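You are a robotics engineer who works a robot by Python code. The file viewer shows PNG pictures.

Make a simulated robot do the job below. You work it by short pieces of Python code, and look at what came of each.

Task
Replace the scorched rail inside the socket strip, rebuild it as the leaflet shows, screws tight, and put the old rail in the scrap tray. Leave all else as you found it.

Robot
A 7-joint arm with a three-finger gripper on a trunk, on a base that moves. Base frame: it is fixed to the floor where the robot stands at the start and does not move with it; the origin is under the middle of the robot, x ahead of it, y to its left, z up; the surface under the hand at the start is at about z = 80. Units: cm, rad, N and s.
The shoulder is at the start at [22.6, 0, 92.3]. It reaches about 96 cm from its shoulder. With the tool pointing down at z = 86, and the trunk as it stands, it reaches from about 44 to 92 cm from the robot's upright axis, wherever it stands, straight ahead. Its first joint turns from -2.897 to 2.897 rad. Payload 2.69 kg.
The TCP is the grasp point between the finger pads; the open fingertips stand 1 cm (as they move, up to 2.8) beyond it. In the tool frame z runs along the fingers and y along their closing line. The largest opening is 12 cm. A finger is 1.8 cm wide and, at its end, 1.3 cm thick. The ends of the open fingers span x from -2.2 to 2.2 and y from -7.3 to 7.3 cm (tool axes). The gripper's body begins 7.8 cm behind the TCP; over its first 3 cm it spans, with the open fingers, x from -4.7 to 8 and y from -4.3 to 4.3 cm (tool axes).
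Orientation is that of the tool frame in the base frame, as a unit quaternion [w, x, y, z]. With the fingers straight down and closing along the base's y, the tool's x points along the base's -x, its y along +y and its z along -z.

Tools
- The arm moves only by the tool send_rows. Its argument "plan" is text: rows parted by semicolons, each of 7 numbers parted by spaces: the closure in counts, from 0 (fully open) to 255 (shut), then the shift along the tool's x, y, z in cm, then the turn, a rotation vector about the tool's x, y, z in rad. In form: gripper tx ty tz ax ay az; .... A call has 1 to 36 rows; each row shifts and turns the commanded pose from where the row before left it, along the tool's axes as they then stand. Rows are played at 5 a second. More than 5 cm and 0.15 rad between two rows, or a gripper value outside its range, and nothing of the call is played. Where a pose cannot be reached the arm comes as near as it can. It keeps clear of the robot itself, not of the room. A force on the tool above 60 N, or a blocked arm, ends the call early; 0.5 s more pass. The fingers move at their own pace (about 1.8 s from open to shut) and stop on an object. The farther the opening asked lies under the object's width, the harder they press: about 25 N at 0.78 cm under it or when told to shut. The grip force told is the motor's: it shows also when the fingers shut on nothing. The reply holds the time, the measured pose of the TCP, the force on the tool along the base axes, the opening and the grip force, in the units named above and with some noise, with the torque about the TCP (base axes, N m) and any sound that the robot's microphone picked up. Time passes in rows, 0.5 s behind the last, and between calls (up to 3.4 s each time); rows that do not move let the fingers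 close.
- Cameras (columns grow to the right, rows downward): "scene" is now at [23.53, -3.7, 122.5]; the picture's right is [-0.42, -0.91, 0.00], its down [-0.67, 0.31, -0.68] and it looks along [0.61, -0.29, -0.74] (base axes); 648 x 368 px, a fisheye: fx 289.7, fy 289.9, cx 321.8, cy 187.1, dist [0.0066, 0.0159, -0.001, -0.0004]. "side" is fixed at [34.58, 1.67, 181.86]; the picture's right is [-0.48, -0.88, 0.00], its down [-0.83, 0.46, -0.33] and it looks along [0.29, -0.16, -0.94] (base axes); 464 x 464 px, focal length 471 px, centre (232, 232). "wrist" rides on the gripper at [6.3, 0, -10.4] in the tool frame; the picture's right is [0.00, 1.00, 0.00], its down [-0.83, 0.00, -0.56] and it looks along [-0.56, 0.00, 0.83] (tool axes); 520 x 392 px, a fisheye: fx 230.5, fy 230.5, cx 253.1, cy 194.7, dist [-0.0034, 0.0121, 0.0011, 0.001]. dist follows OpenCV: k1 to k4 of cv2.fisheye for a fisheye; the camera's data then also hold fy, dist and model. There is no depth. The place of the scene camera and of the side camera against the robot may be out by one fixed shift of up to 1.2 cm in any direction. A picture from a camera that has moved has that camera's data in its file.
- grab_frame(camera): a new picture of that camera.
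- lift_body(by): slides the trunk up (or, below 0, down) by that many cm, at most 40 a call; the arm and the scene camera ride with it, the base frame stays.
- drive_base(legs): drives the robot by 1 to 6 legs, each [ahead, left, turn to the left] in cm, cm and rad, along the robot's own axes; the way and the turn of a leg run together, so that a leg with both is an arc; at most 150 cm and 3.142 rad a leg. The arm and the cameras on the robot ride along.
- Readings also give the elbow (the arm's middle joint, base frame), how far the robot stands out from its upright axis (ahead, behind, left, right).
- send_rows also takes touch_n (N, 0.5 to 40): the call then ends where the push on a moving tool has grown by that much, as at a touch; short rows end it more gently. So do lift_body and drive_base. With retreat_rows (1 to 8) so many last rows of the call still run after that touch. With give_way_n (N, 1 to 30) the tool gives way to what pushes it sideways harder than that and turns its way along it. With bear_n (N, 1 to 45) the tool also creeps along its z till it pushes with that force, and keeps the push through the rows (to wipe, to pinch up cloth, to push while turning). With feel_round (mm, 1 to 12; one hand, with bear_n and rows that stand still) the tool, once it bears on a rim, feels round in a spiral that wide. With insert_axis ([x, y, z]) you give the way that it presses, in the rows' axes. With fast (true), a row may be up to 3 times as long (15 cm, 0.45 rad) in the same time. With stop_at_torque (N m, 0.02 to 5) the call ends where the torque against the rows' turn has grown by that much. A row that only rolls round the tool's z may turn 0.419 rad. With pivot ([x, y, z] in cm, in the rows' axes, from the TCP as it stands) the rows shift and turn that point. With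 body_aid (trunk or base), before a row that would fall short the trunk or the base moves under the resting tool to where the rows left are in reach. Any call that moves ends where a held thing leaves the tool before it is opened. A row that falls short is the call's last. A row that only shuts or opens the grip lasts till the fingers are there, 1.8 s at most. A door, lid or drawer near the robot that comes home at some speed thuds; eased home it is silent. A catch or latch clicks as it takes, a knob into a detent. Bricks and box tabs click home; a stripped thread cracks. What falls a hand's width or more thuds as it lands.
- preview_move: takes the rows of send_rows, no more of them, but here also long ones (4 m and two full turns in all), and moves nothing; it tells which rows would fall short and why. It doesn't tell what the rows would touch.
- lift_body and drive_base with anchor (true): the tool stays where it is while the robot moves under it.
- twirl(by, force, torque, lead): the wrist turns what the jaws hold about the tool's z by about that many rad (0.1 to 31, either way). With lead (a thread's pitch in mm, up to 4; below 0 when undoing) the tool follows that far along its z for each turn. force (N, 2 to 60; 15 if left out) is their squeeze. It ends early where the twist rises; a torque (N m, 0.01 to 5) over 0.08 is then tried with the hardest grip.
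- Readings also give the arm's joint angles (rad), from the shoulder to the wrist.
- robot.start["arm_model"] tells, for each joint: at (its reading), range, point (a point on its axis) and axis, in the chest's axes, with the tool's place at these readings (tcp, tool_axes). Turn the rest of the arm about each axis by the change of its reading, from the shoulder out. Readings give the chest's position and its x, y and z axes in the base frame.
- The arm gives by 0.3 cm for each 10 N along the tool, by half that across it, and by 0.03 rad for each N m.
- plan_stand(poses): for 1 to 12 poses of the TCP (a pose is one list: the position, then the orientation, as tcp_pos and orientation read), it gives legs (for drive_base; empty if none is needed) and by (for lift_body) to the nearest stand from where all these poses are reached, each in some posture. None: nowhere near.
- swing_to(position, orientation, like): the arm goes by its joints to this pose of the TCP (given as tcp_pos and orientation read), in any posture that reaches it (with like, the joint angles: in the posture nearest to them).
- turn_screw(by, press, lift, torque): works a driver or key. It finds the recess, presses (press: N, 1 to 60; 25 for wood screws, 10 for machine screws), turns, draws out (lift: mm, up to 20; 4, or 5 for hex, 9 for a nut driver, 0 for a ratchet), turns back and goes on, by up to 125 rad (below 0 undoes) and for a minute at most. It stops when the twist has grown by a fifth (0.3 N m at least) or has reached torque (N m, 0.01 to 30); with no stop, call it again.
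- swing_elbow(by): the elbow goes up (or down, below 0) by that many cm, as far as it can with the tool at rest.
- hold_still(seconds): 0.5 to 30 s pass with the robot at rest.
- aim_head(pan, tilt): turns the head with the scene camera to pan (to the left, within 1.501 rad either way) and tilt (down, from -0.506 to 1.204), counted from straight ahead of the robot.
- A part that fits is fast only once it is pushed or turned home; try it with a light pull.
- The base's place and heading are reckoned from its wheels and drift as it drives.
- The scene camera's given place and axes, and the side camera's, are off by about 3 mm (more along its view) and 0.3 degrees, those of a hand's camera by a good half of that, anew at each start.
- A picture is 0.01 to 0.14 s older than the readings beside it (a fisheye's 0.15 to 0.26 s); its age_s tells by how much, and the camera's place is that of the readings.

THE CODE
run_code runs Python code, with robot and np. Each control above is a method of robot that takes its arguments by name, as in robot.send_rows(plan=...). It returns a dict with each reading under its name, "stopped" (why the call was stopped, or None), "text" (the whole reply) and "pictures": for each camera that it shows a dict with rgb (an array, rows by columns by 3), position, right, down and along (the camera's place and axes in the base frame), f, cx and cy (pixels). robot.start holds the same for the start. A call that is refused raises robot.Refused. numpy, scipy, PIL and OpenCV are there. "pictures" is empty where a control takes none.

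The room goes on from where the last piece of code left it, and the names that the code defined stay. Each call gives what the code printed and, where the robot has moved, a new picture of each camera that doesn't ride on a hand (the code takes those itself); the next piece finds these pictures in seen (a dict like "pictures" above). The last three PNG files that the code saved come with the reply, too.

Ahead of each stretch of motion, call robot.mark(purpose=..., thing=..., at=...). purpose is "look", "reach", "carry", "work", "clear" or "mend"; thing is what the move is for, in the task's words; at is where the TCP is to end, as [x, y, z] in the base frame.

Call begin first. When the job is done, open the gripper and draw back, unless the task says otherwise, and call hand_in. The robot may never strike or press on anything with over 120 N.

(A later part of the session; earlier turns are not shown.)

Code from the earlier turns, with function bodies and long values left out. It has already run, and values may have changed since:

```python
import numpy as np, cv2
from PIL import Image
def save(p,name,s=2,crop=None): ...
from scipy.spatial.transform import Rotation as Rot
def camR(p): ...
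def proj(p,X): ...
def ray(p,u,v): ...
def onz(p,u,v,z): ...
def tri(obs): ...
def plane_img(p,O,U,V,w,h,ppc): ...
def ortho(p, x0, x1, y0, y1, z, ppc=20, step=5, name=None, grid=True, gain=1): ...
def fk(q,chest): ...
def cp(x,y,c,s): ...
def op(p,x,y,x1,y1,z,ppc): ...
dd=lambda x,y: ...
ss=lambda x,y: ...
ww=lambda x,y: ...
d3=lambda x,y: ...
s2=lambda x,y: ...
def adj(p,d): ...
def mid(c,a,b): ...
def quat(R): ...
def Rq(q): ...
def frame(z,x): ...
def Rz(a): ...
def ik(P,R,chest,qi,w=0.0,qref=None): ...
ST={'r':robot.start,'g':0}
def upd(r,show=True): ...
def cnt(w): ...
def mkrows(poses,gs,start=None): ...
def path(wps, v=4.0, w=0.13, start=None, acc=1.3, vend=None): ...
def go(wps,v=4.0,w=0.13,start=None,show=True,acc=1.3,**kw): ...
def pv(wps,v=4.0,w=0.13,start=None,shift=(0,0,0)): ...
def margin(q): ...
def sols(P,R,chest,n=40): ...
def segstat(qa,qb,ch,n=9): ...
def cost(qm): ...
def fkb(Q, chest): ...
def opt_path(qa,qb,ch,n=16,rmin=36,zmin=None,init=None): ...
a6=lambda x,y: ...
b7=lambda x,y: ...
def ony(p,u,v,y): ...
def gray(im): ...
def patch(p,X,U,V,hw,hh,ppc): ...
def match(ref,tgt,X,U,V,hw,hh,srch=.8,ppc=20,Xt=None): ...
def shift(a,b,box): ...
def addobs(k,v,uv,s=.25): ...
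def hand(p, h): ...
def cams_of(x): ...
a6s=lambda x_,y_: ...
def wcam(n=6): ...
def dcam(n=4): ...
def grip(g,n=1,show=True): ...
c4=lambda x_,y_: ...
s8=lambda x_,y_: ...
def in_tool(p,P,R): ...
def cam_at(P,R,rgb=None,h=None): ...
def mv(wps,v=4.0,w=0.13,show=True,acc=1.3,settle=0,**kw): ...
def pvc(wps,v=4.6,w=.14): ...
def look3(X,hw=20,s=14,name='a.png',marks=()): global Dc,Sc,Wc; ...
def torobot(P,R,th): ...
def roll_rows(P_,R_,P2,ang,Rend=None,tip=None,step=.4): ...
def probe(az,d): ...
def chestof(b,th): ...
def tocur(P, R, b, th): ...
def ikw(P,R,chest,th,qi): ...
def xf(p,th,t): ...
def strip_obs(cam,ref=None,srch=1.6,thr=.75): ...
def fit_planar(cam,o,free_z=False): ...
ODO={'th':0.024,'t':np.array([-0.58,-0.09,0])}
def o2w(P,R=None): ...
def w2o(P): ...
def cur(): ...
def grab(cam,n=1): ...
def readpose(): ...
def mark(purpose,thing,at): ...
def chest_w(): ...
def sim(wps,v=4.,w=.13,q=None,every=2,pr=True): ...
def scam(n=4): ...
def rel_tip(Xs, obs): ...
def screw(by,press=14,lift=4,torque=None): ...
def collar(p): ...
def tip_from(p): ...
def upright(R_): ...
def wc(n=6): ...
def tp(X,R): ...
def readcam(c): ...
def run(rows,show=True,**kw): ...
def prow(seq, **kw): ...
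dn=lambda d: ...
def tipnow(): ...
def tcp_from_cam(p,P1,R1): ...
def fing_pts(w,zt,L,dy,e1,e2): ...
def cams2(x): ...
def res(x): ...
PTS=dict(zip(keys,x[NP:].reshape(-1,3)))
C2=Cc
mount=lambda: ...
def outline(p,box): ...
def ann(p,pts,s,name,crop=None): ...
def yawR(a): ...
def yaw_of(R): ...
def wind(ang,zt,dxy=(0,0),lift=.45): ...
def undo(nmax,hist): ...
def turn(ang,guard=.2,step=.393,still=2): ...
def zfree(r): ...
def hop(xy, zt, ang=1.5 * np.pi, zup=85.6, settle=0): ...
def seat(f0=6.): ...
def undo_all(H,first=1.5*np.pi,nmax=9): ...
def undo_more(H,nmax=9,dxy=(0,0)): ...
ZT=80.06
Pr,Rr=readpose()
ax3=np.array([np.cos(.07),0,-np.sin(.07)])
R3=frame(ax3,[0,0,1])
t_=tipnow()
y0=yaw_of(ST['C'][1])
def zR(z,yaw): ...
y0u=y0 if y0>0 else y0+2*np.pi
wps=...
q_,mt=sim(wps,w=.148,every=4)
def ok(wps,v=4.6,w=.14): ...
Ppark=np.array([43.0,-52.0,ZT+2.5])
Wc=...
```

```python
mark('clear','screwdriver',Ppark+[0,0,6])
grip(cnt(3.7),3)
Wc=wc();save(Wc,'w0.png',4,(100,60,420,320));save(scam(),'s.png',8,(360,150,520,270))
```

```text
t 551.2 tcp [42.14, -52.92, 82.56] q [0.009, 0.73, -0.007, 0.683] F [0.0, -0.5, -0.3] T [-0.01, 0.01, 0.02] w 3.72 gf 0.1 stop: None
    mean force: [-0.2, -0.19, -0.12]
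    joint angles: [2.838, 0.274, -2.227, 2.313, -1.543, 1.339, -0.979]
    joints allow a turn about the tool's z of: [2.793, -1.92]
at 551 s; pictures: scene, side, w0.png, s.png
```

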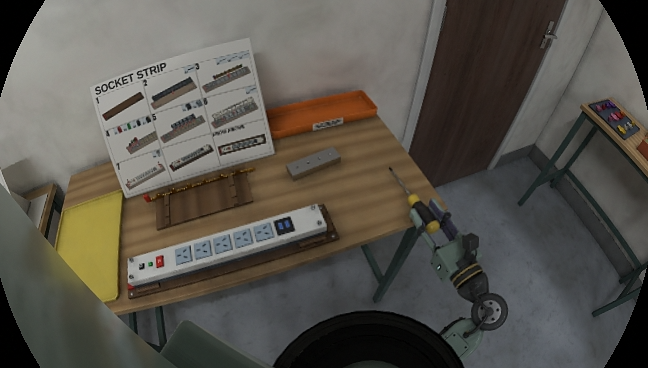

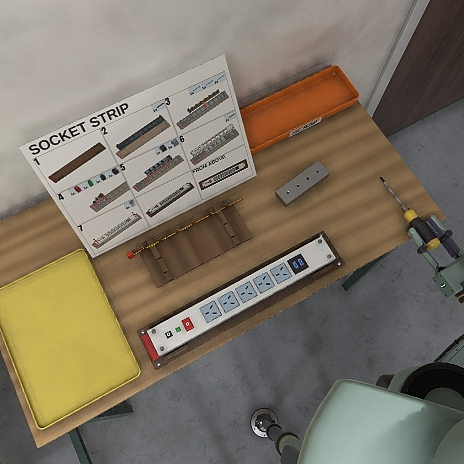

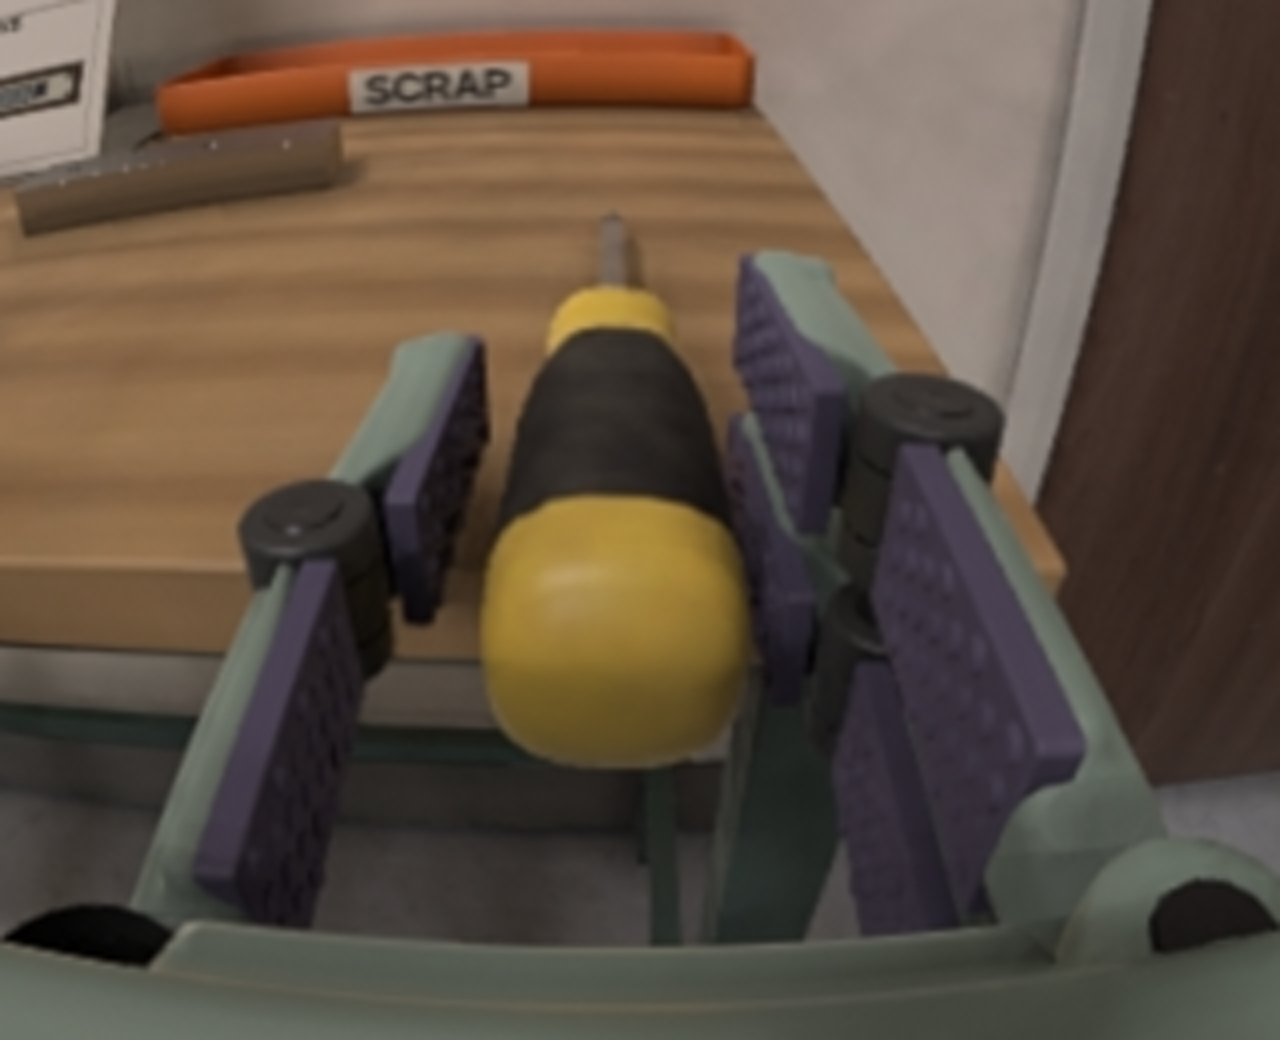

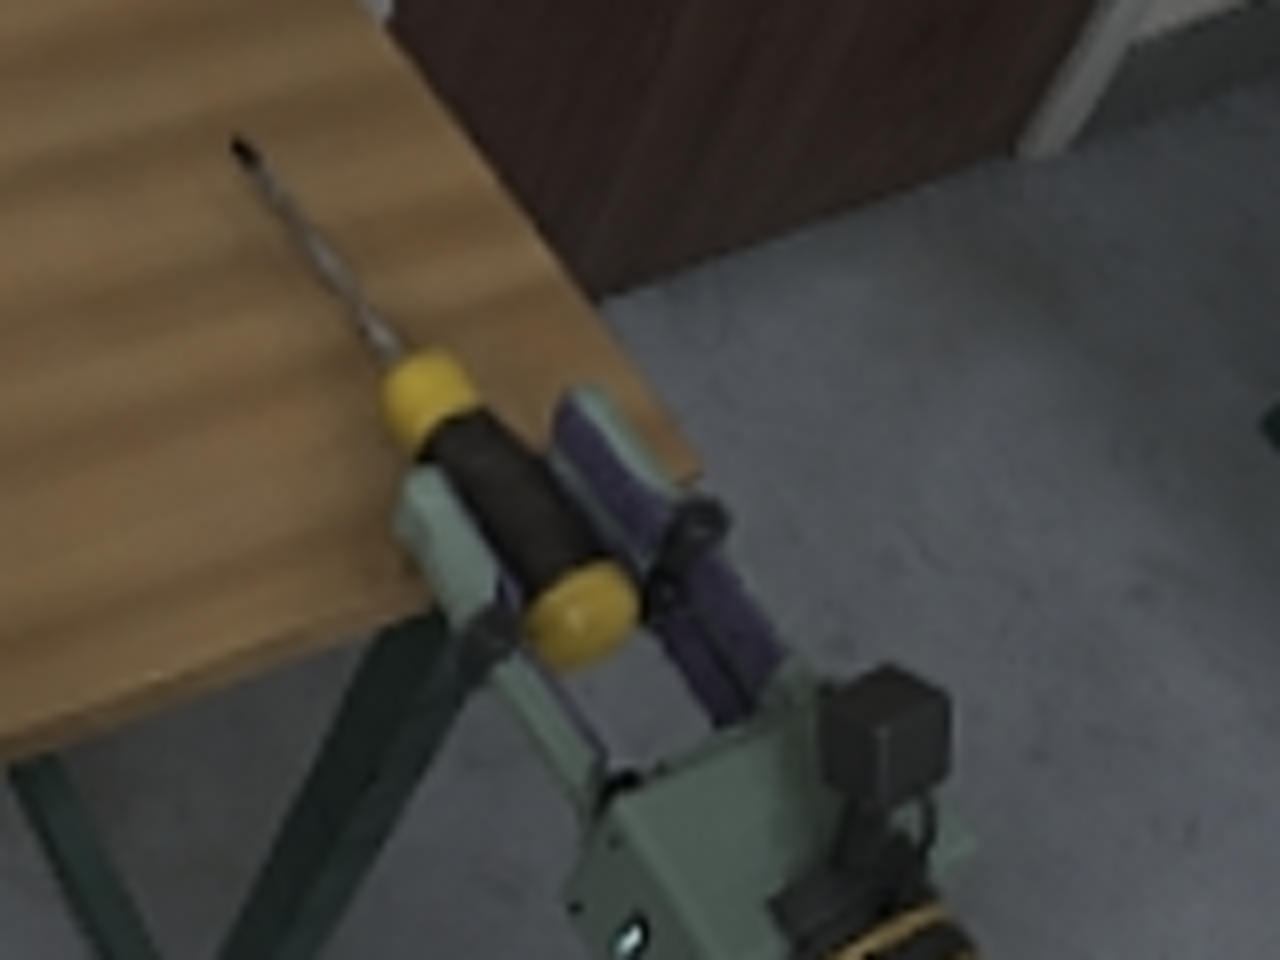

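```python
PARK=dict(W=Wc,pose=ST['C'],q=ST['r']['joint angles'])
# side of the strip as seen in the earlier oblique pictures (plane x = near face)
Sv=scam(8)
ims=[plane_img(c,[47.88,12,86],[0,-1,0],[0,0,-1],46,7,34) for c in (C2['W5'],Sv,C2['S0'])]
ims+=[np.hstack([plane_img(C2['W5'],[46,-30.55,86],[1,0,0],[0,0,-1],10,7,34),np.zeros((238,1564-340,3),np.uint8)])]
im=np.clip(np.vstack(ims)*1.4,0,255).astype(np.uint8).copy()
for k in range(4):
    for z in range(80,86): cv2.line(im,(0,k*238+int((86-z)*34)),(25,k*238+int((86-z)*34)),(0,255,255));cv2.putText(im,str(z),(28,k*238+int((86-z)*34)+4),0,.4,(255,0,255))
Image.fromarray(im).save('a.png')
ST['C']=readpose();P_,R_=ST['C']
RP=yawR(np.pi/2);Pc=np.array([50.65,-9.85,93.])
for variant in range(3):
    wps=[[(P_+[.3,0,2.5],R_,cnt(5.5)),(np.array([44.5,-51,91]),zR([.9,.15,-.35],.1),cnt(6)),(np.array([48,-42,98]),zR([.5,.2,-.85],.4),cnt(7)),(np.array([50.5,-26,97]),zR([.1,.05,-1],1.1),cnt(8)),(Pc,RP,cnt(8))],
     [(P_+[.3,0,2.5],R_,cnt(5.5)),(np.array([46,-52,90]),zR([.8,.1,-.5],.1),cnt(6)),(np.array([52,-45,93]),zR([.3,.1,-.9],.5),cnt(7)),(np.array([52,-27,94]),zR([.0,.0,-1],1.2),cnt(8)),(Pc,RP,cnt(8))],
     [(P_+[.3,0,2.5],R_,cnt(5.5)),(np.array([45,-48,93]),zR([.85,.35,-.35],.2),cnt(6)),(np.array([49,-36,99]),zR([.5,.35,-.8],.6),cnt(7)),(np.array([50.5,-22,97]),zR([.1,.1,-1],1.2),cnt(8)),(Pc,RP,cnt(8))]][variant]
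    print(variant,ok(wps));
    if variant==0: w0=wps;sim(wps,w=.14,every=3)
```

```text
PREVIEW: would fall short: row 4, 5, 6, 7, 8, 9, 10, 11, 12, 13, 14, 15, 16, 17, 18, 19, 20 (row 4: joint 1, 6 at its end (1 is at the shoulder); short by 0.8 cm and 0.052 rad; another posture of the arm reaches the last pose; with body_aid the robot looks for a place from which the rows are in reach)
0 False
[ 2.83  0.25 -2.21  2.33 -1.56  1.37 -0.94] e 0.00 elbow [ 11. -21.  68.] tcp [ 43.1 -52.   83.6]
[ 2.86 -0.26 -2.16  2.42 -1.84  2.01 -0.6 ] e 1.40 elbow [ 26. -30.  69.] tcp [ 44.3 -51.3  90.2]
[ 2.86 -0.22 -2.44  2.57 -2.06  2.01 -0.56] e 10.93 elbow [ 26. -29.  69.] tcp [ 46.3 -47.3  95.7]
[ 2.74 -0.17 -2.57  2.57 -2.26  2.01 -0.71] e 19.25 elbow [ 26. -27.  68.] tcp [ 48.3 -40.8  98. ]
[ 2.37 -0.12 -2.57  2.57 -2.6   2.01 -1.  ] e 23.45 elbow [ 26. -24.  68.] tcp [ 49.8 -33.4  97.6]
[ 1.98 -0.06 -2.57  2.57 -2.86  2.01 -1.19] e 26.24 elbow [ 24. -22.  67.] tcp [ 50.5 -24.   96.7]
[-0.    1.49 -1.08  2.29 -1.31  1.97  0.04] e 0.00 elbow [ 46. -46. 102.] tcp [ 50.6 -13.   93.9]
[-0.1   1.5  -1.12  2.26 -1.33  1.96  0.02] e 0.00 elbow [ 48. -43. 102.] tcp [50.6 -9.8 93. ]
PREVIEW: would fall short: row 5, 6, 7, 8, 9, 10, 11, 12, 13, 14, 15, 16, 17, 18, 19, 20, 21, 22 (row 5: joint 1, 6 at its end (1 is at the shoulder); short by 1.2 cm and 0.14 rad; another posture of the arm reaches the last pose; with body_aid the robot looks for a place from which the rows are in reach)
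1 False
PREVIEW: would fall short: row 4, 5, 6, 7, 8, 9, 10, 11, 12, 13, 14, 15, 16, 17, 18, 19, 20 (row 4: joint 1, 6 at its end (1 is at the shoulder); short by 0.9 cm and 0.052 rad; another posture of the arm reaches the last pose; with body_aid the robot looks for a place from which the rows are in reach)
2 False
at 551 s; pictures: scene, side, a.png
```

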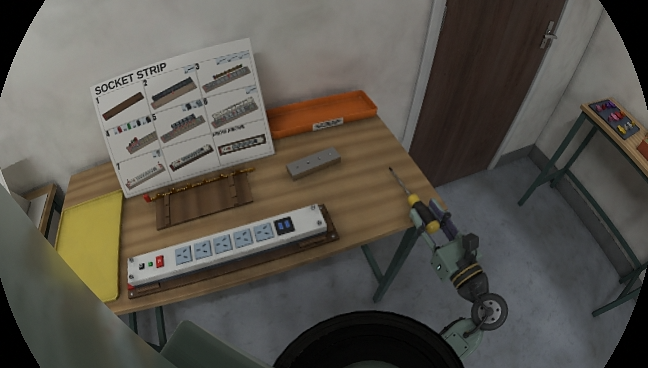

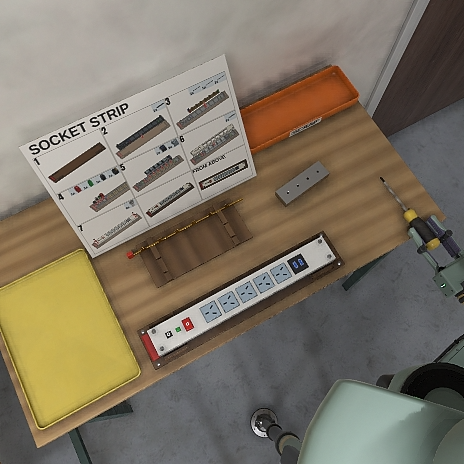

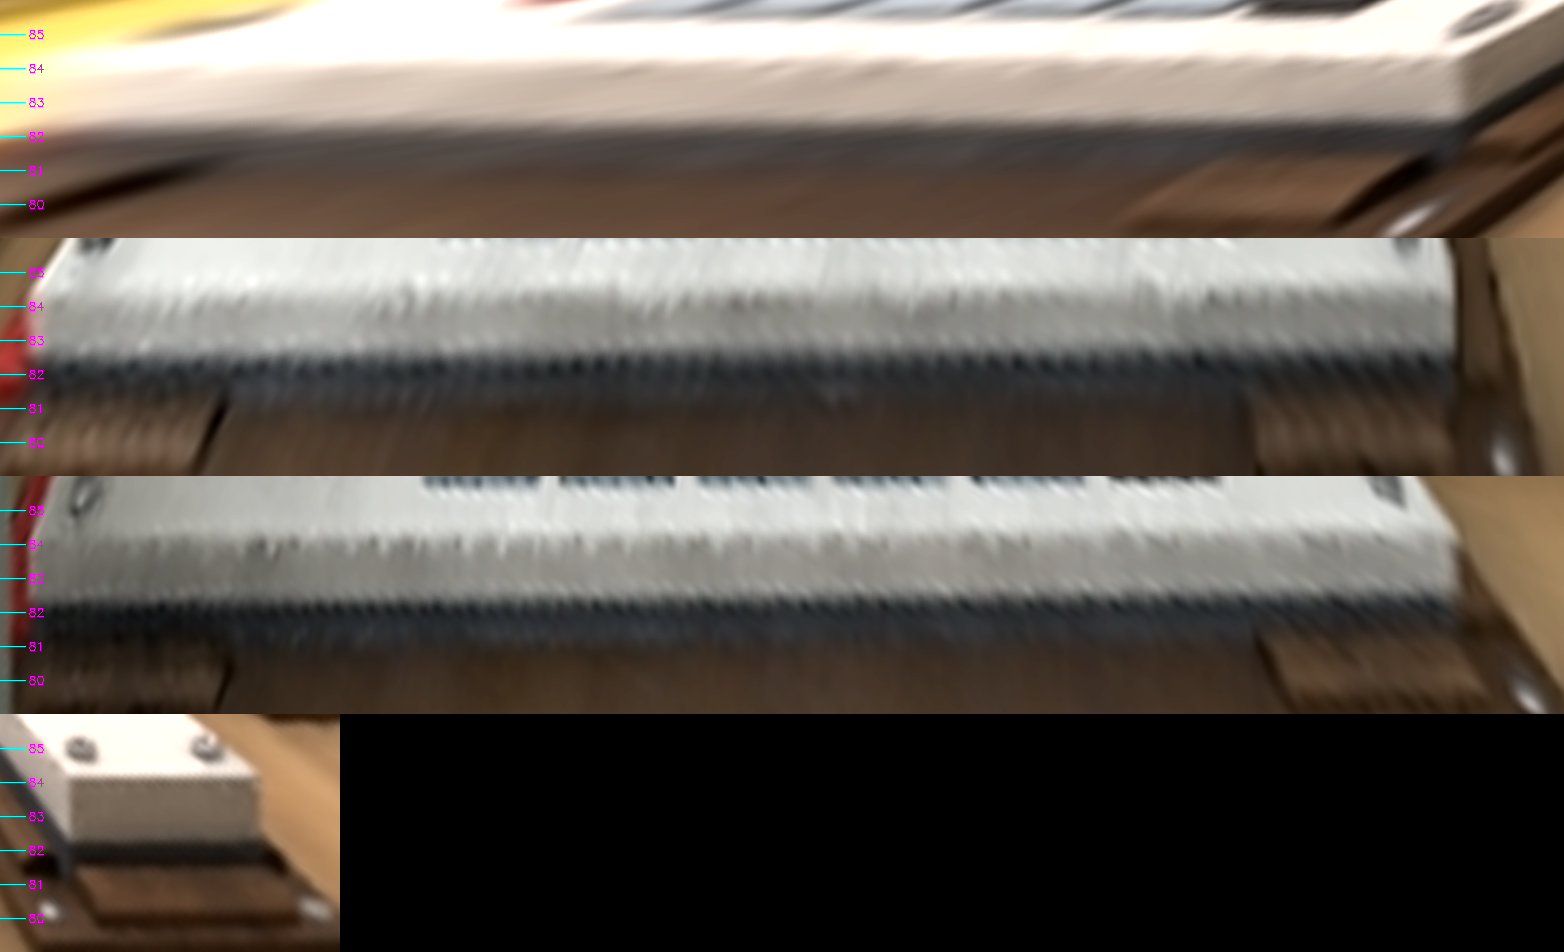

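```python
c_,thc=chest_w()
def fkw(q):
    p,r,pts=fk(np.array(q,float),np.zeros(3));Z=Rz(thc);return Z@p+c_,Z@r,pts@Z.T+c_
def showseg(qa,qb,n=9):
    a,b=fkw(qa)[0],fkw(qb)[0]
    for s in np.linspace(0,1,n):
        p,r,pts=fkw(qa+(qb-qa)*s);t=np.clip((p-a)@(b-a)/((b-a)@(b-a)),0,1)
        print('  tcp',p.round(0),'z',r[:,2].round(1),'dev %.0f'%np.linalg.norm(p-a-t*(b-a)),'elbow',pts[3].round(0),'wrist',pts[5].round(0))
qn=np.array(ST['r']['joint angles'])
for up in (7,12):
    w_=[(P_+[.3,0,2.5],R_,cnt(5.5)),(P_+[1,0,up],R_,cnt(6))];print('up',up,ok(w_))
    q1,_=sim(w_,pr=False);print(q1)
    qc,e=ikw(Pc,RP,c_,thc,[.2,1.9,-1.45,2.3,-1.25,1.5,-.2]);print(qc,e);showseg(q1,qc)
```

```text
up 7 True
[ 2.823  0.031 -2.132  2.411 -1.657  1.545 -0.746]
[ 0.063  1.952 -1.327  2.261 -1.126  1.506 -0.14 ] 3.826706572032403e-06
  tcp [ 44. -52.  90.] z [ 1.  -0.  -0.1] dev 0 elbow [ 18. -25.  67.] wrist [ 20. -52.  91.]
  tcp [ 46. -44.  82.] z [ 0.9  0.3 -0.2] dev 8 elbow [ 10. -24.  68.] wrist [ 24. -51.  88.]
  tcp [ 45. -37.  77.] z [ 0.7  0.5 -0.4] dev 13 elbow [  3. -29.  71.] wrist [ 28. -50.  87.]
  tcp [ 43. -34.  75.] z [ 0.5  0.7 -0.6] dev 17 elbow [ -0. -38.  76.] wrist [ 32. -50.  88.]
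  tcp [ 43. -33.  75.] z [ 0.2  0.7 -0.7] dev 17 elbow [  3. -48.  83.] wrist [ 38. -49.  91.]
  tcp [ 45. -32.  77.] z [-0.   0.6 -0.8] dev 14 elbow [ 11. -55.  91.] wrist [ 45. -45.  97.]
  tcp [ 48. -28.  81.] z [-0.1  0.4 -0.9] dev 10 elbow [ 23. -58. 100.] wrist [ 51. -36. 103.]
  tcp [ 51. -20.  87.] z [-0.1  0.1 -1. ] dev 6 elbow [ 34. -54. 109.] wrist [ 54. -24. 110.]
  tcp [ 51. -10.  93.] z [ 0. -0. -1.] dev 0 elbow [ 42. -45. 117.] wrist [ 51. -10. 117.]
up 12 True
[ 2.862 -0.208 -2.11   2.458 -1.729  1.759 -0.596]
[ 0.063  1.952 -1.327  2.261 -1.126  1.506 -0.14 ] 3.826706572032403e-06
  tcp [ 44. -52.  95.] z [ 1.  -0.  -0.1] dev 0 elbow [ 25. -29.  68.] wrist [ 20. -52.  96.]
  tcp [ 47. -43.  86.] z [ 0.9  0.3 -0.2] dev 8 elbow [ 17. -25.  67.] wrist [ 26. -51.  91.]
  tcp [ 47. -36.  80.] z [ 0.7  0.5 -0.4] dev 14 elbow [  9. -27.  69.] wrist [ 29. -49.  89.]
  tcp [ 44. -32.  76.] z [ 0.5  0.7 -0.5] dev 18 elbow [  3. -35.  73.] wrist [ 33. -48.  89.]
  tcp [ 42. -31.  75.] z [ 0.2  0.7 -0.7] dev 19 elbow [  4. -45.  80.] wrist [ 38. -47.  91.]
  tcp [ 44. -31.  77.] z [-0.   0.6 -0.8] dev 17 elbow [ 11. -54.  88.] wrist [ 44. -44.  96.]
  tcp [ 47. -28.  81.] z [-0.2  0.4 -0.9] dev 13 elbow [ 22. -58.  98.] wrist [ 51. -36. 102.]
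  tcp [ 51. -21.  87.] z [-0.1  0.1 -1. ] dev 7 elbow [ 34. -54. 108.] wrist [ 54. -24. 110.]
  tcp [ 51. -10.  93.] z [ 0. -0. -1.] dev 0 elbow [ 42. -45. 117.] wrist [ 51. -10. 117.]
at 551 s; pictures: scene, side
```

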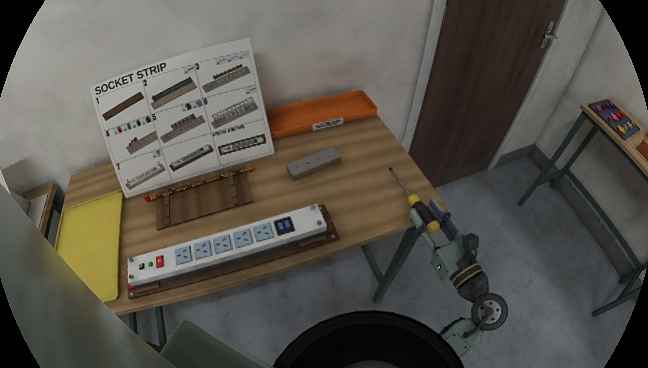

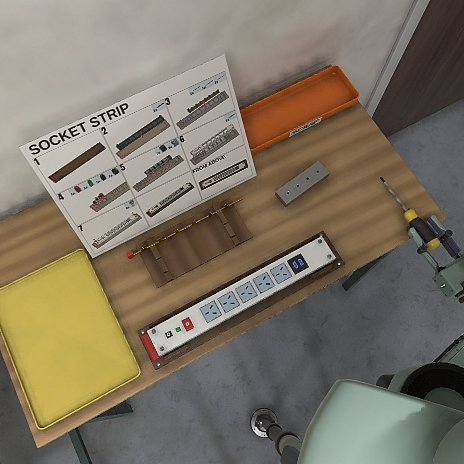

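```python
w_=[(P_+[.3,0,2.5],R_,cnt(5.5)),(P_+[1,0,6],R_,cnt(6))];q1,_=sim(w_,pr=False);print(q1)
for Pt,Rt,qi in (([45,-52,96],zR([.9,.15,-.25],.1),[1.0,.2,-.3,2.4,-1.5,1.8,-.5]),([46,-47,100],zR([.8,.35,-.45],.3),[1.1,.6,-.4,2.4,-1.4,1.8,-.4]),([48,-42,103],zR([.6,.35,-.65],.5),[1.0,1.0,-.6,2.3,-1.3,1.9,-.3])):
    qt,e=ikw(np.array(Pt,float),Rt,c_,thc,qi);print(Pt,qt,e);showseg(q1,qt,7)
```

```text
[ 2.817  0.073 -2.142  2.399 -1.643  1.506 -0.777]
[45, -52, 96] [ 0.94   0.379 -0.32   2.362 -1.6    1.723 -0.362] 5.51119138968651e-06
  tcp [ 44. -52.  89.] z [ 1.  -0.  -0.1] dev 0 elbow [ 16. -24.  67.] wrist [ 20. -52.  90.]
  tcp [ 43. -51.  87.] z [ 1.   0.  -0.1] dev 2 elbow [ 14. -25.  67.] wrist [ 20. -52.  90.]
  tcp [ 43. -51.  86.] z [ 1.   0.1 -0.2] dev 3 elbow [ 13. -27.  68.] wrist [ 20. -53.  91.]
  tcp [ 42. -52.  87.] z [ 1.   0.1 -0.3] dev 2 elbow [ 12. -29.  68.] wrist [ 20. -54.  93.]
  tcp [ 43. -52.  89.] z [ 0.9  0.1 -0.3] dev 1 elbow [ 12. -32.  69.] wrist [ 21. -55.  96.]
  tcp [ 44. -52.  92.] z [ 0.9  0.1 -0.3] dev 1 elbow [ 14. -36.  70.] wrist [ 21. -55.  99.]
  tcp [ 45. -52.  96.] z [ 1.   0.2 -0.3] dev 0 elbow [ 17. -39.  71.] wrist [ 23. -56. 102.]
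[46, -47, 100] [ 0.982  0.701 -0.493  2.322 -1.394  1.779 -0.139] 6.489901088968409e-06
  tcp [ 44. -52.  89.] z [ 1.  -0.  -0.1] dev 0 elbow [ 16. -24.  67.] wrist [ 20. -52.  90.]
  tcp [ 43. -50.  85.] z [ 1.   0.1 -0.2] dev 4 elbow [ 13. -25.  68.] wrist [ 20. -52.  90.]
  tcp [ 42. -49.  84.] z [ 0.9  0.2 -0.3] dev 6 elbow [  9. -27.  69.] wrist [ 20. -53.  91.]
  tcp [ 41. -49.  85.] z [ 0.9  0.2 -0.4] dev 5 elbow [  7. -31.  70.] wrist [ 20. -55.  94.]
  tcp [ 42. -49.  88.] z [ 0.8  0.3 -0.5] dev 3 elbow [  7. -37.  72.] wrist [ 22. -56.  99.]
  tcp [ 44. -49.  94.] z [ 0.8  0.3 -0.5] dev 1 elbow [  9. -43.  75.] wrist [ 24. -56. 105.]
  tcp [ 46. -47. 100.] z [ 0.8  0.4 -0.5] dev 0 elbow [ 15. -48.  78.] wrist [ 27. -55. 111.]
[48, -42, 103] [ 0.92   1.051 -0.614  2.299 -1.29   1.789 -0.029] 6.105015430316121e-06
  tcp [ 44. -52.  89.] z [ 1.  -0.  -0.1] dev 0 elbow [ 16. -24.  67.] wrist [ 20. -52.  90.]
  tcp [ 43. -49.  84.] z [ 1.   0.1 -0.2] dev 6 elbow [ 11. -24.  68.] wrist [ 20. -52.  89.]
  tcp [ 41. -47.  82.] z [ 0.9  0.3 -0.4] dev 9 elbow [  5. -28.  70.] wrist [ 20. -53.  91.]
  tcp [ 40. -47.  83.] z [ 0.8  0.3 -0.5] dev 8 elbow [  2. -34.  73.] wrist [ 22. -55.  95.]
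  tcp [ 42. -48.  87.] z [ 0.7  0.4 -0.6] dev 5 elbow [  3. -42.  77.] wrist [ 25. -56. 102.]
  tcp [ 45. -46.  94.] z [ 0.6  0.4 -0.7] dev 2 elbow [  8. -50.  82.] wrist [ 30. -55. 110.]
  tcp [ 48. -42. 103.] z [ 0.6  0.4 -0.7] dev 0 elbow [ 16. -55.  88.] wrist [ 33. -51. 119.]
at 551 s; pictures: none, as the robot has not moved
```

```python
def swing(P,R,like):
    Z=Rz(-ODO['th']);r=upd(robot.swing_to(position=[float(v) for v in w2o(P)],orientation=quat(Z@R),like=[float(v) for v in like]));ST['C']=readpose();return r
w_=[(P_+[.2,0,2.2],R_,cnt(5.8)),(P_+[1,0,9],R_,cnt(6.5))]
if ok(w_):
    mv(w_,v=3)
    Pt=np.array([45.5,-51.5,98.]);Rt=zR([.9,.18,-.28],.12);qt,e=ikw(Pt,Rt,c_,thc,[1.0,.4,-.35,2.4,-1.5,1.75,-.4]);print(qt);showseg(np.array(ST['r']['joint angles']),qt,5)
    mark('reach','cover',[50.65,-9.85,85.4])
    try: swing(Pt,Rt,qt)
    except robot.Refused as e: print(e)
    wps=[(np.array([48,-42,101]),zR([.55,.35,-.75],.5),cnt(7)),(np.array([50.5,-26,98]),zR([.1,.1,-1],1.15),cnt(8)),(Pc,RP,cnt(8))]
    print(ok(wps));print(sim(wps,w=.14,every=2)[1])
```

```text
t 553.2 tcp [43.27, -53.06, 91.58] q [0.009, 0.73, -0.008, 0.683] F [-0.2, -0.2, -0.3] T [0.01, 0.02, -0.01] w 6.46 gf 0.1 stop: None
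    joint angles: [2.489, -0.164, -1.733, 2.431, -1.731, 1.735, -0.7]
    joints allow a turn about the tool's z of: [3.665, -2.269]
    resid [ 0.1  -0.13 -0.04] [1.9 0.9 0.2]
[ 0.962  0.473 -0.369  2.352 -1.564  1.713 -0.279]
  tcp [ 44. -52.  92.] z [ 1.  -0.  -0.1] dev 0 elbow [ 24. -27.  68.] wrist [ 21. -52.  93.]
  tcp [ 43. -51.  87.] z [ 1.   0.1 -0.2] dev 5 elbow [ 19. -26.  67.] wrist [ 20. -52.  92.]
  tcp [ 42. -51.  87.] z [ 0.9  0.1 -0.3] dev 5 elbow [ 14. -29.  68.] wrist [ 20. -54.  94.]
  tcp [ 43. -52.  90.] z [ 0.9  0.1 -0.3] dev 2 elbow [ 13. -35.  70.] wrist [ 21. -55.  98.]
  tcp [ 45. -51.  98.] z [ 0.9  0.2 -0.3] dev 0 elbow [ 16. -41.  73.] wrist [ 23. -56. 105.]
t 557.0 tcp [44.82, -52.59, 97.95] q [-0.075, 0.803, 0.037, 0.59] F [0.3, 0.3, 0.1] T [-0.02, 0.03, 0.0] w 6.46 gf 0.0 stop: None
    joint angles: [1.77, 1.319, -1.41, 2.354, -0.981, 0.73, -0.583]
True
[ 1.76  1.34 -1.39  2.35 -0.97  0.75 -0.58] e 0.00 elbow [ -9. -45.  96.] tcp [ 45.7 -51.2  98.3]
[ 1.66  1.49 -1.3   2.34 -0.93  0.85 -0.52] e 0.00 elbow [ -7. -47. 102.] tcp [ 46.4 -48.5  99.6]
[ 1.53  1.68 -1.21  2.31 -0.86  0.99 -0.46] e 0.00 elbow [ -4. -50. 109.] tcp [ 47.5 -44.5 100.8]
[ 1.38  1.84 -1.16  2.3  -0.83  1.1  -0.44] e 0.00 elbow [  1. -52. 114.] tcp [ 48.4 -40.2 100.9]
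[ 1.22  1.97 -1.14  2.32 -0.84  1.15 -0.45] e 0.00 elbow [  7. -53. 119.] tcp [ 49.4 -35.4 100.2]
[ 1.02  2.12 -1.16  2.32 -0.85  1.2  -0.44] e 0.00 elbow [ 14. -52. 123.] tcp [ 50.2 -30.1  99. ]
[ 0.72  2.16 -1.2   2.32 -0.91  1.29 -0.36] e 0.00 elbow [ 23. -51. 125.] tcp [ 50.5 -23.8  97.4]
[ 0.4   2.16 -1.29  2.31 -0.97  1.31 -0.28] e 0.00 elbow [ 32. -48. 124.] tcp [ 50.6 -16.3  95.2]
[ 0.15  2.16 -1.39  2.27 -1.    1.31 -0.25] e 0.00 elbow [ 38. -44. 124.] tcp [ 50.6 -10.8  93.3]
[ 0.11  2.16 -1.41  2.26 -1.01  1.31 -0.24] e 0.00 elbow [ 39. -43. 124.] tcp [50.6 -9.9 93. ]
44.22483705431655
at 557 s; pictures: scene, side
```

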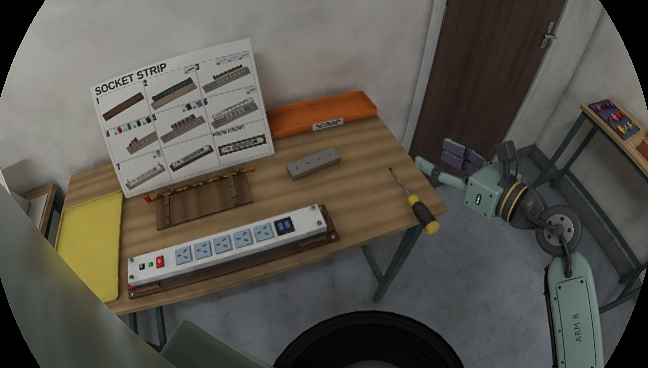

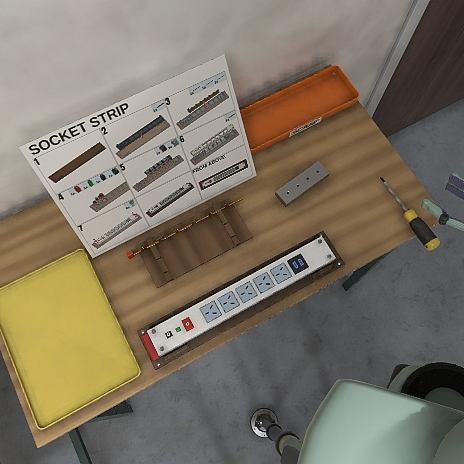

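```python
Pc=np.array([50.65,-9.85,90.5]);wps[-1]=(Pc,RP,cnt(7.6))
if ok(wps): mv(wps,v=4,w=.14,settle=3)
Wc=wc(8);Wr=cam_at(*readcam(Wc),Wc['rgb']);save(Wc,'w.png',2.5);print(ST['r']['elbow'],ST['r']['chest position'])
for c in (Wc,Wr):
    o=[q for q in strip_obs(c,srch=.8,thr=.8)];v,e=fit_planar(c,o,True);X=PTS['m4'];print(len(o),'shift',(Rz(v[0])@X+np.r_[v[1:4]]-X).round(3),'turn %.4f'%v[0],e)
ortho(Wc,45,56,-33,13,84.3,34,1,'a.png',grid=False)
```

```text
t 561.2 tcp [50.78, -10.95, 90.2] q [0.0, 0.716, 0.698, 0.001] F [-0.4, 0.7, -0.5] T [0.0, 0.04, -0.01] w 7.66 gf 0.1 stop: None
    mean force: [-0.01, 0.21, 0.14]
    joint angles: [0.042, 1.868, -1.368, 2.295, -1.218, 1.522, -0.096]
    joints allow a turn about the tool's z of: [3.142, -2.967]
    resid [-0.21  0.02 -0.26] [ 0.8 -1.3 -0.3]
[43.25, -46.06, 114.39] [11.65, -15.24, 103.35]
6 shift [-0.151 -0.026 -0.209] turn 0.0036 0.030224727454902418
6 shift [ 0.049 -0.043  0.058] turn 0.0039 0.043470911002702305
at 561 s; pictures: scene, side, w.png, a.png
```

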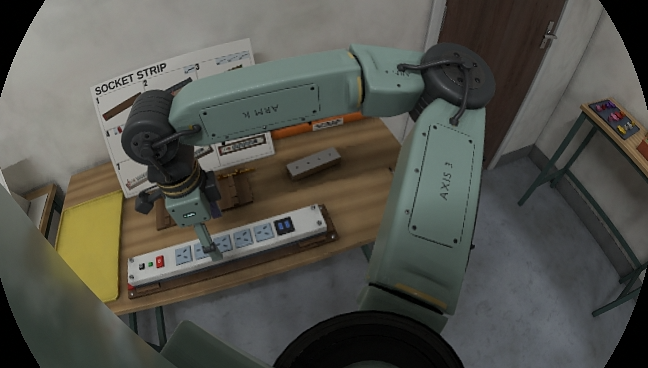

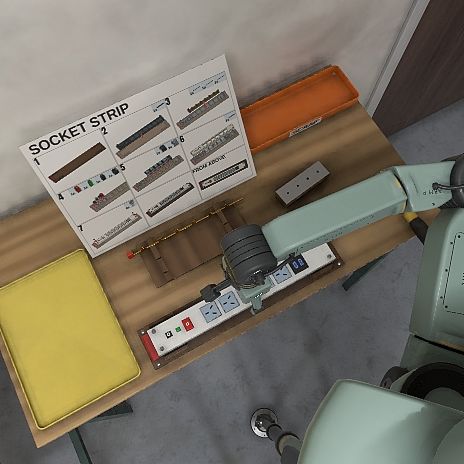

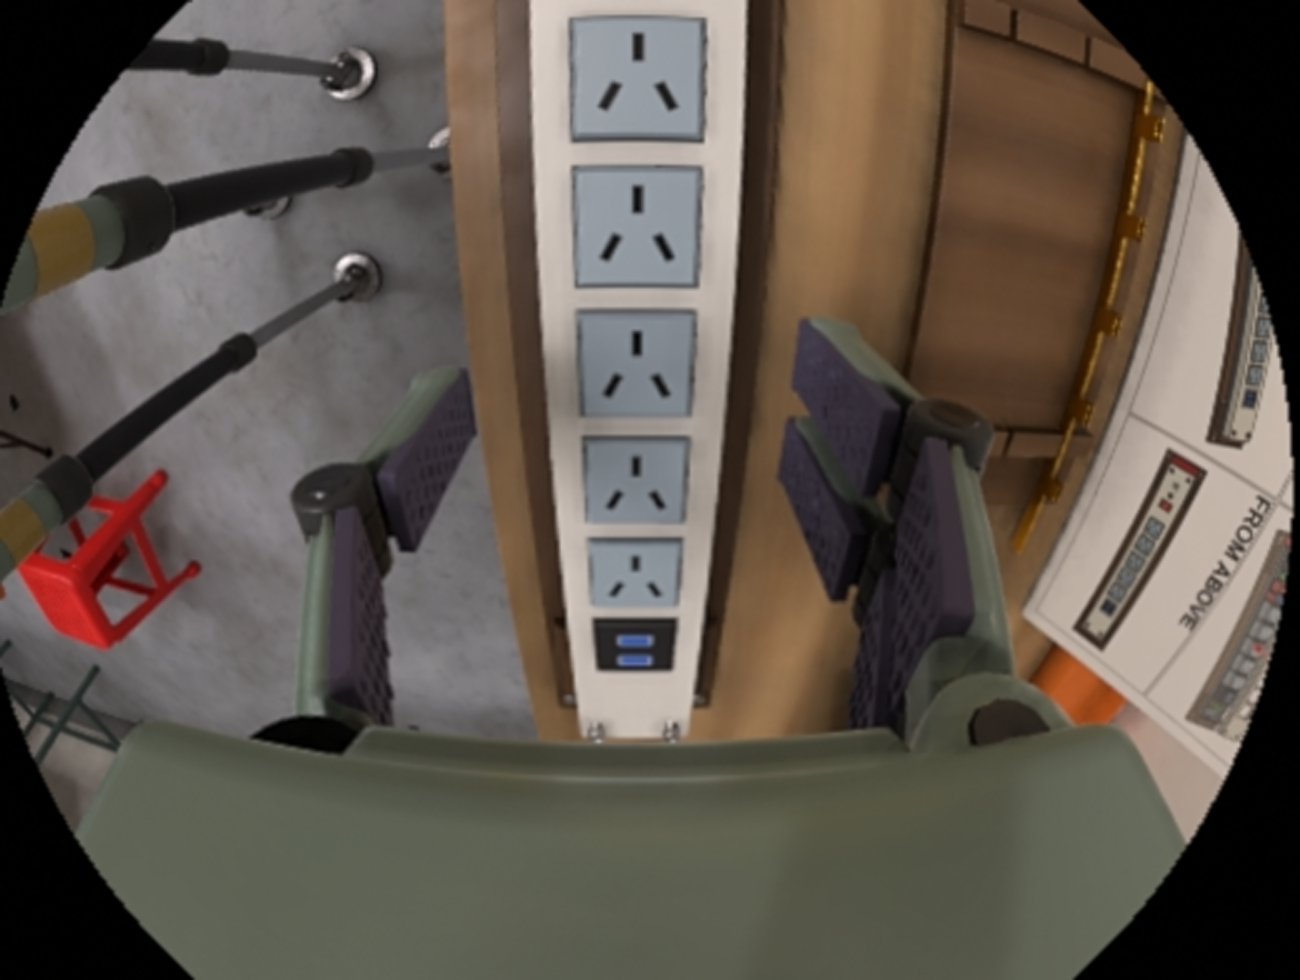

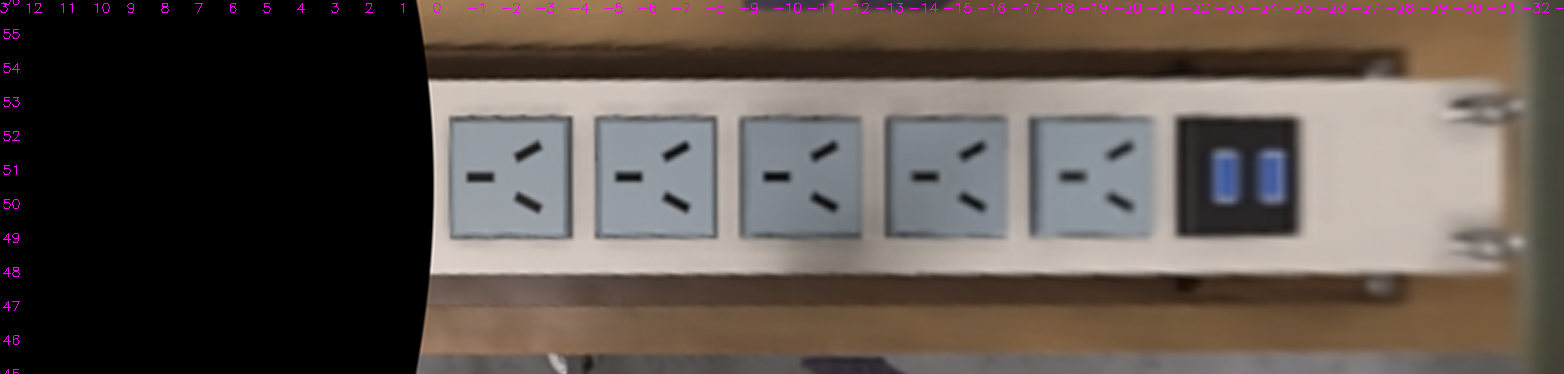

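```python
def visfix(c,o,apply=True,zw=1.):
    v,e=fit_planar(c,o,True);P,R=ST['C'];Z=Rz(v[0]);Pn=Z@P+np.r_[v[1:3],v[3]*zw]
    print('visual fix',(Pn-P).round(3),'turn %.4f'%v[0],'e %.2f'%e,len(o))
    if apply: ST['C']=(Pn,Z@R)
    return Pn-P
visfix(Wc,strip_obs(Wc,srch=.8,thr=.8))
STH=0.0033;RP=yawR(np.pi/2+STH)
def sx(y): return 50.635-STH*(y+10.5)
COV=np.array([sx(-9.7),-9.7,85.2])
mv([(COV,RP,cnt(6.8))],v=2,settle=2)
WCOV=wc(8);save(WCOV,'w0.png',2.5)
grip(255,2);WCOV2=wc(8)
mark('carry','cover',[65.3,-9.7,84.2])
r=mv([(COV+[0,0,1.2],RP)],v=.3,touch_n=9,settle=3)
Wc=wc(8);save(Wc,'w.png',2.5);save(scam(6),'s.png',6,(110,180,360,310))
```

```text
visual fix [-0.154 -0.026 -0.209] turn 0.0036 e 0.03 6
t 562.9 tcp [50.95, -10.82, 85.22] q [0.001, 0.715, 0.699, -0.001] F [0.2, 1.0, -0.5] T [-0.02, -0.02, -0.02] w 6.88 gf 0.0 stop: None
    mean force: [0.13, 0.14, -0.41]
    joint angles: [0.016, 1.82, -1.503, 2.323, -1.342, 1.452, -0.07]
    joints allow a turn about the tool's z of: [3.142, -2.967]
    resid [ 0.09  0.06 -0.01] [-1.5 -0.1 -2.2]
t 564.3 tcp [50.95, -10.82, 85.23] q [0.001, 0.716, 0.698, 0.0] F [-0.4, 0.9, 0.6] T [-0.01, 0.0, -0.01] w 5.59 gf 24.4 stop: None
    mean force: [0.0, -0.07, 0.14]
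    joint angles: [0.017, 1.82, -1.503, 2.323, -1.344, 1.452, -0.07]
    joints allow a turn about the tool's z of: [3.142, -2.967]
t 566.5 tcp [50.92, -10.72, 86.56] q [0.0, 0.716, 0.698, -0.001] F [0.3, -0.5, -1.1] T [0.01, 0.0, -0.02] w 5.59 gf 24.0 stop: None
    mean force: [0.32, 0.23, -1.08]
    joint angles: [0.017, 1.822, -1.466, 2.314, -1.316, 1.478, -0.073]
    joints allow a turn about the tool's z of: [3.142, -2.967]
    resid [0.06 0.15 0.15] [-1.9  0.3 -3.7]
at 567 s; pictures: scene, side, w0.png, w.png, s.png
```

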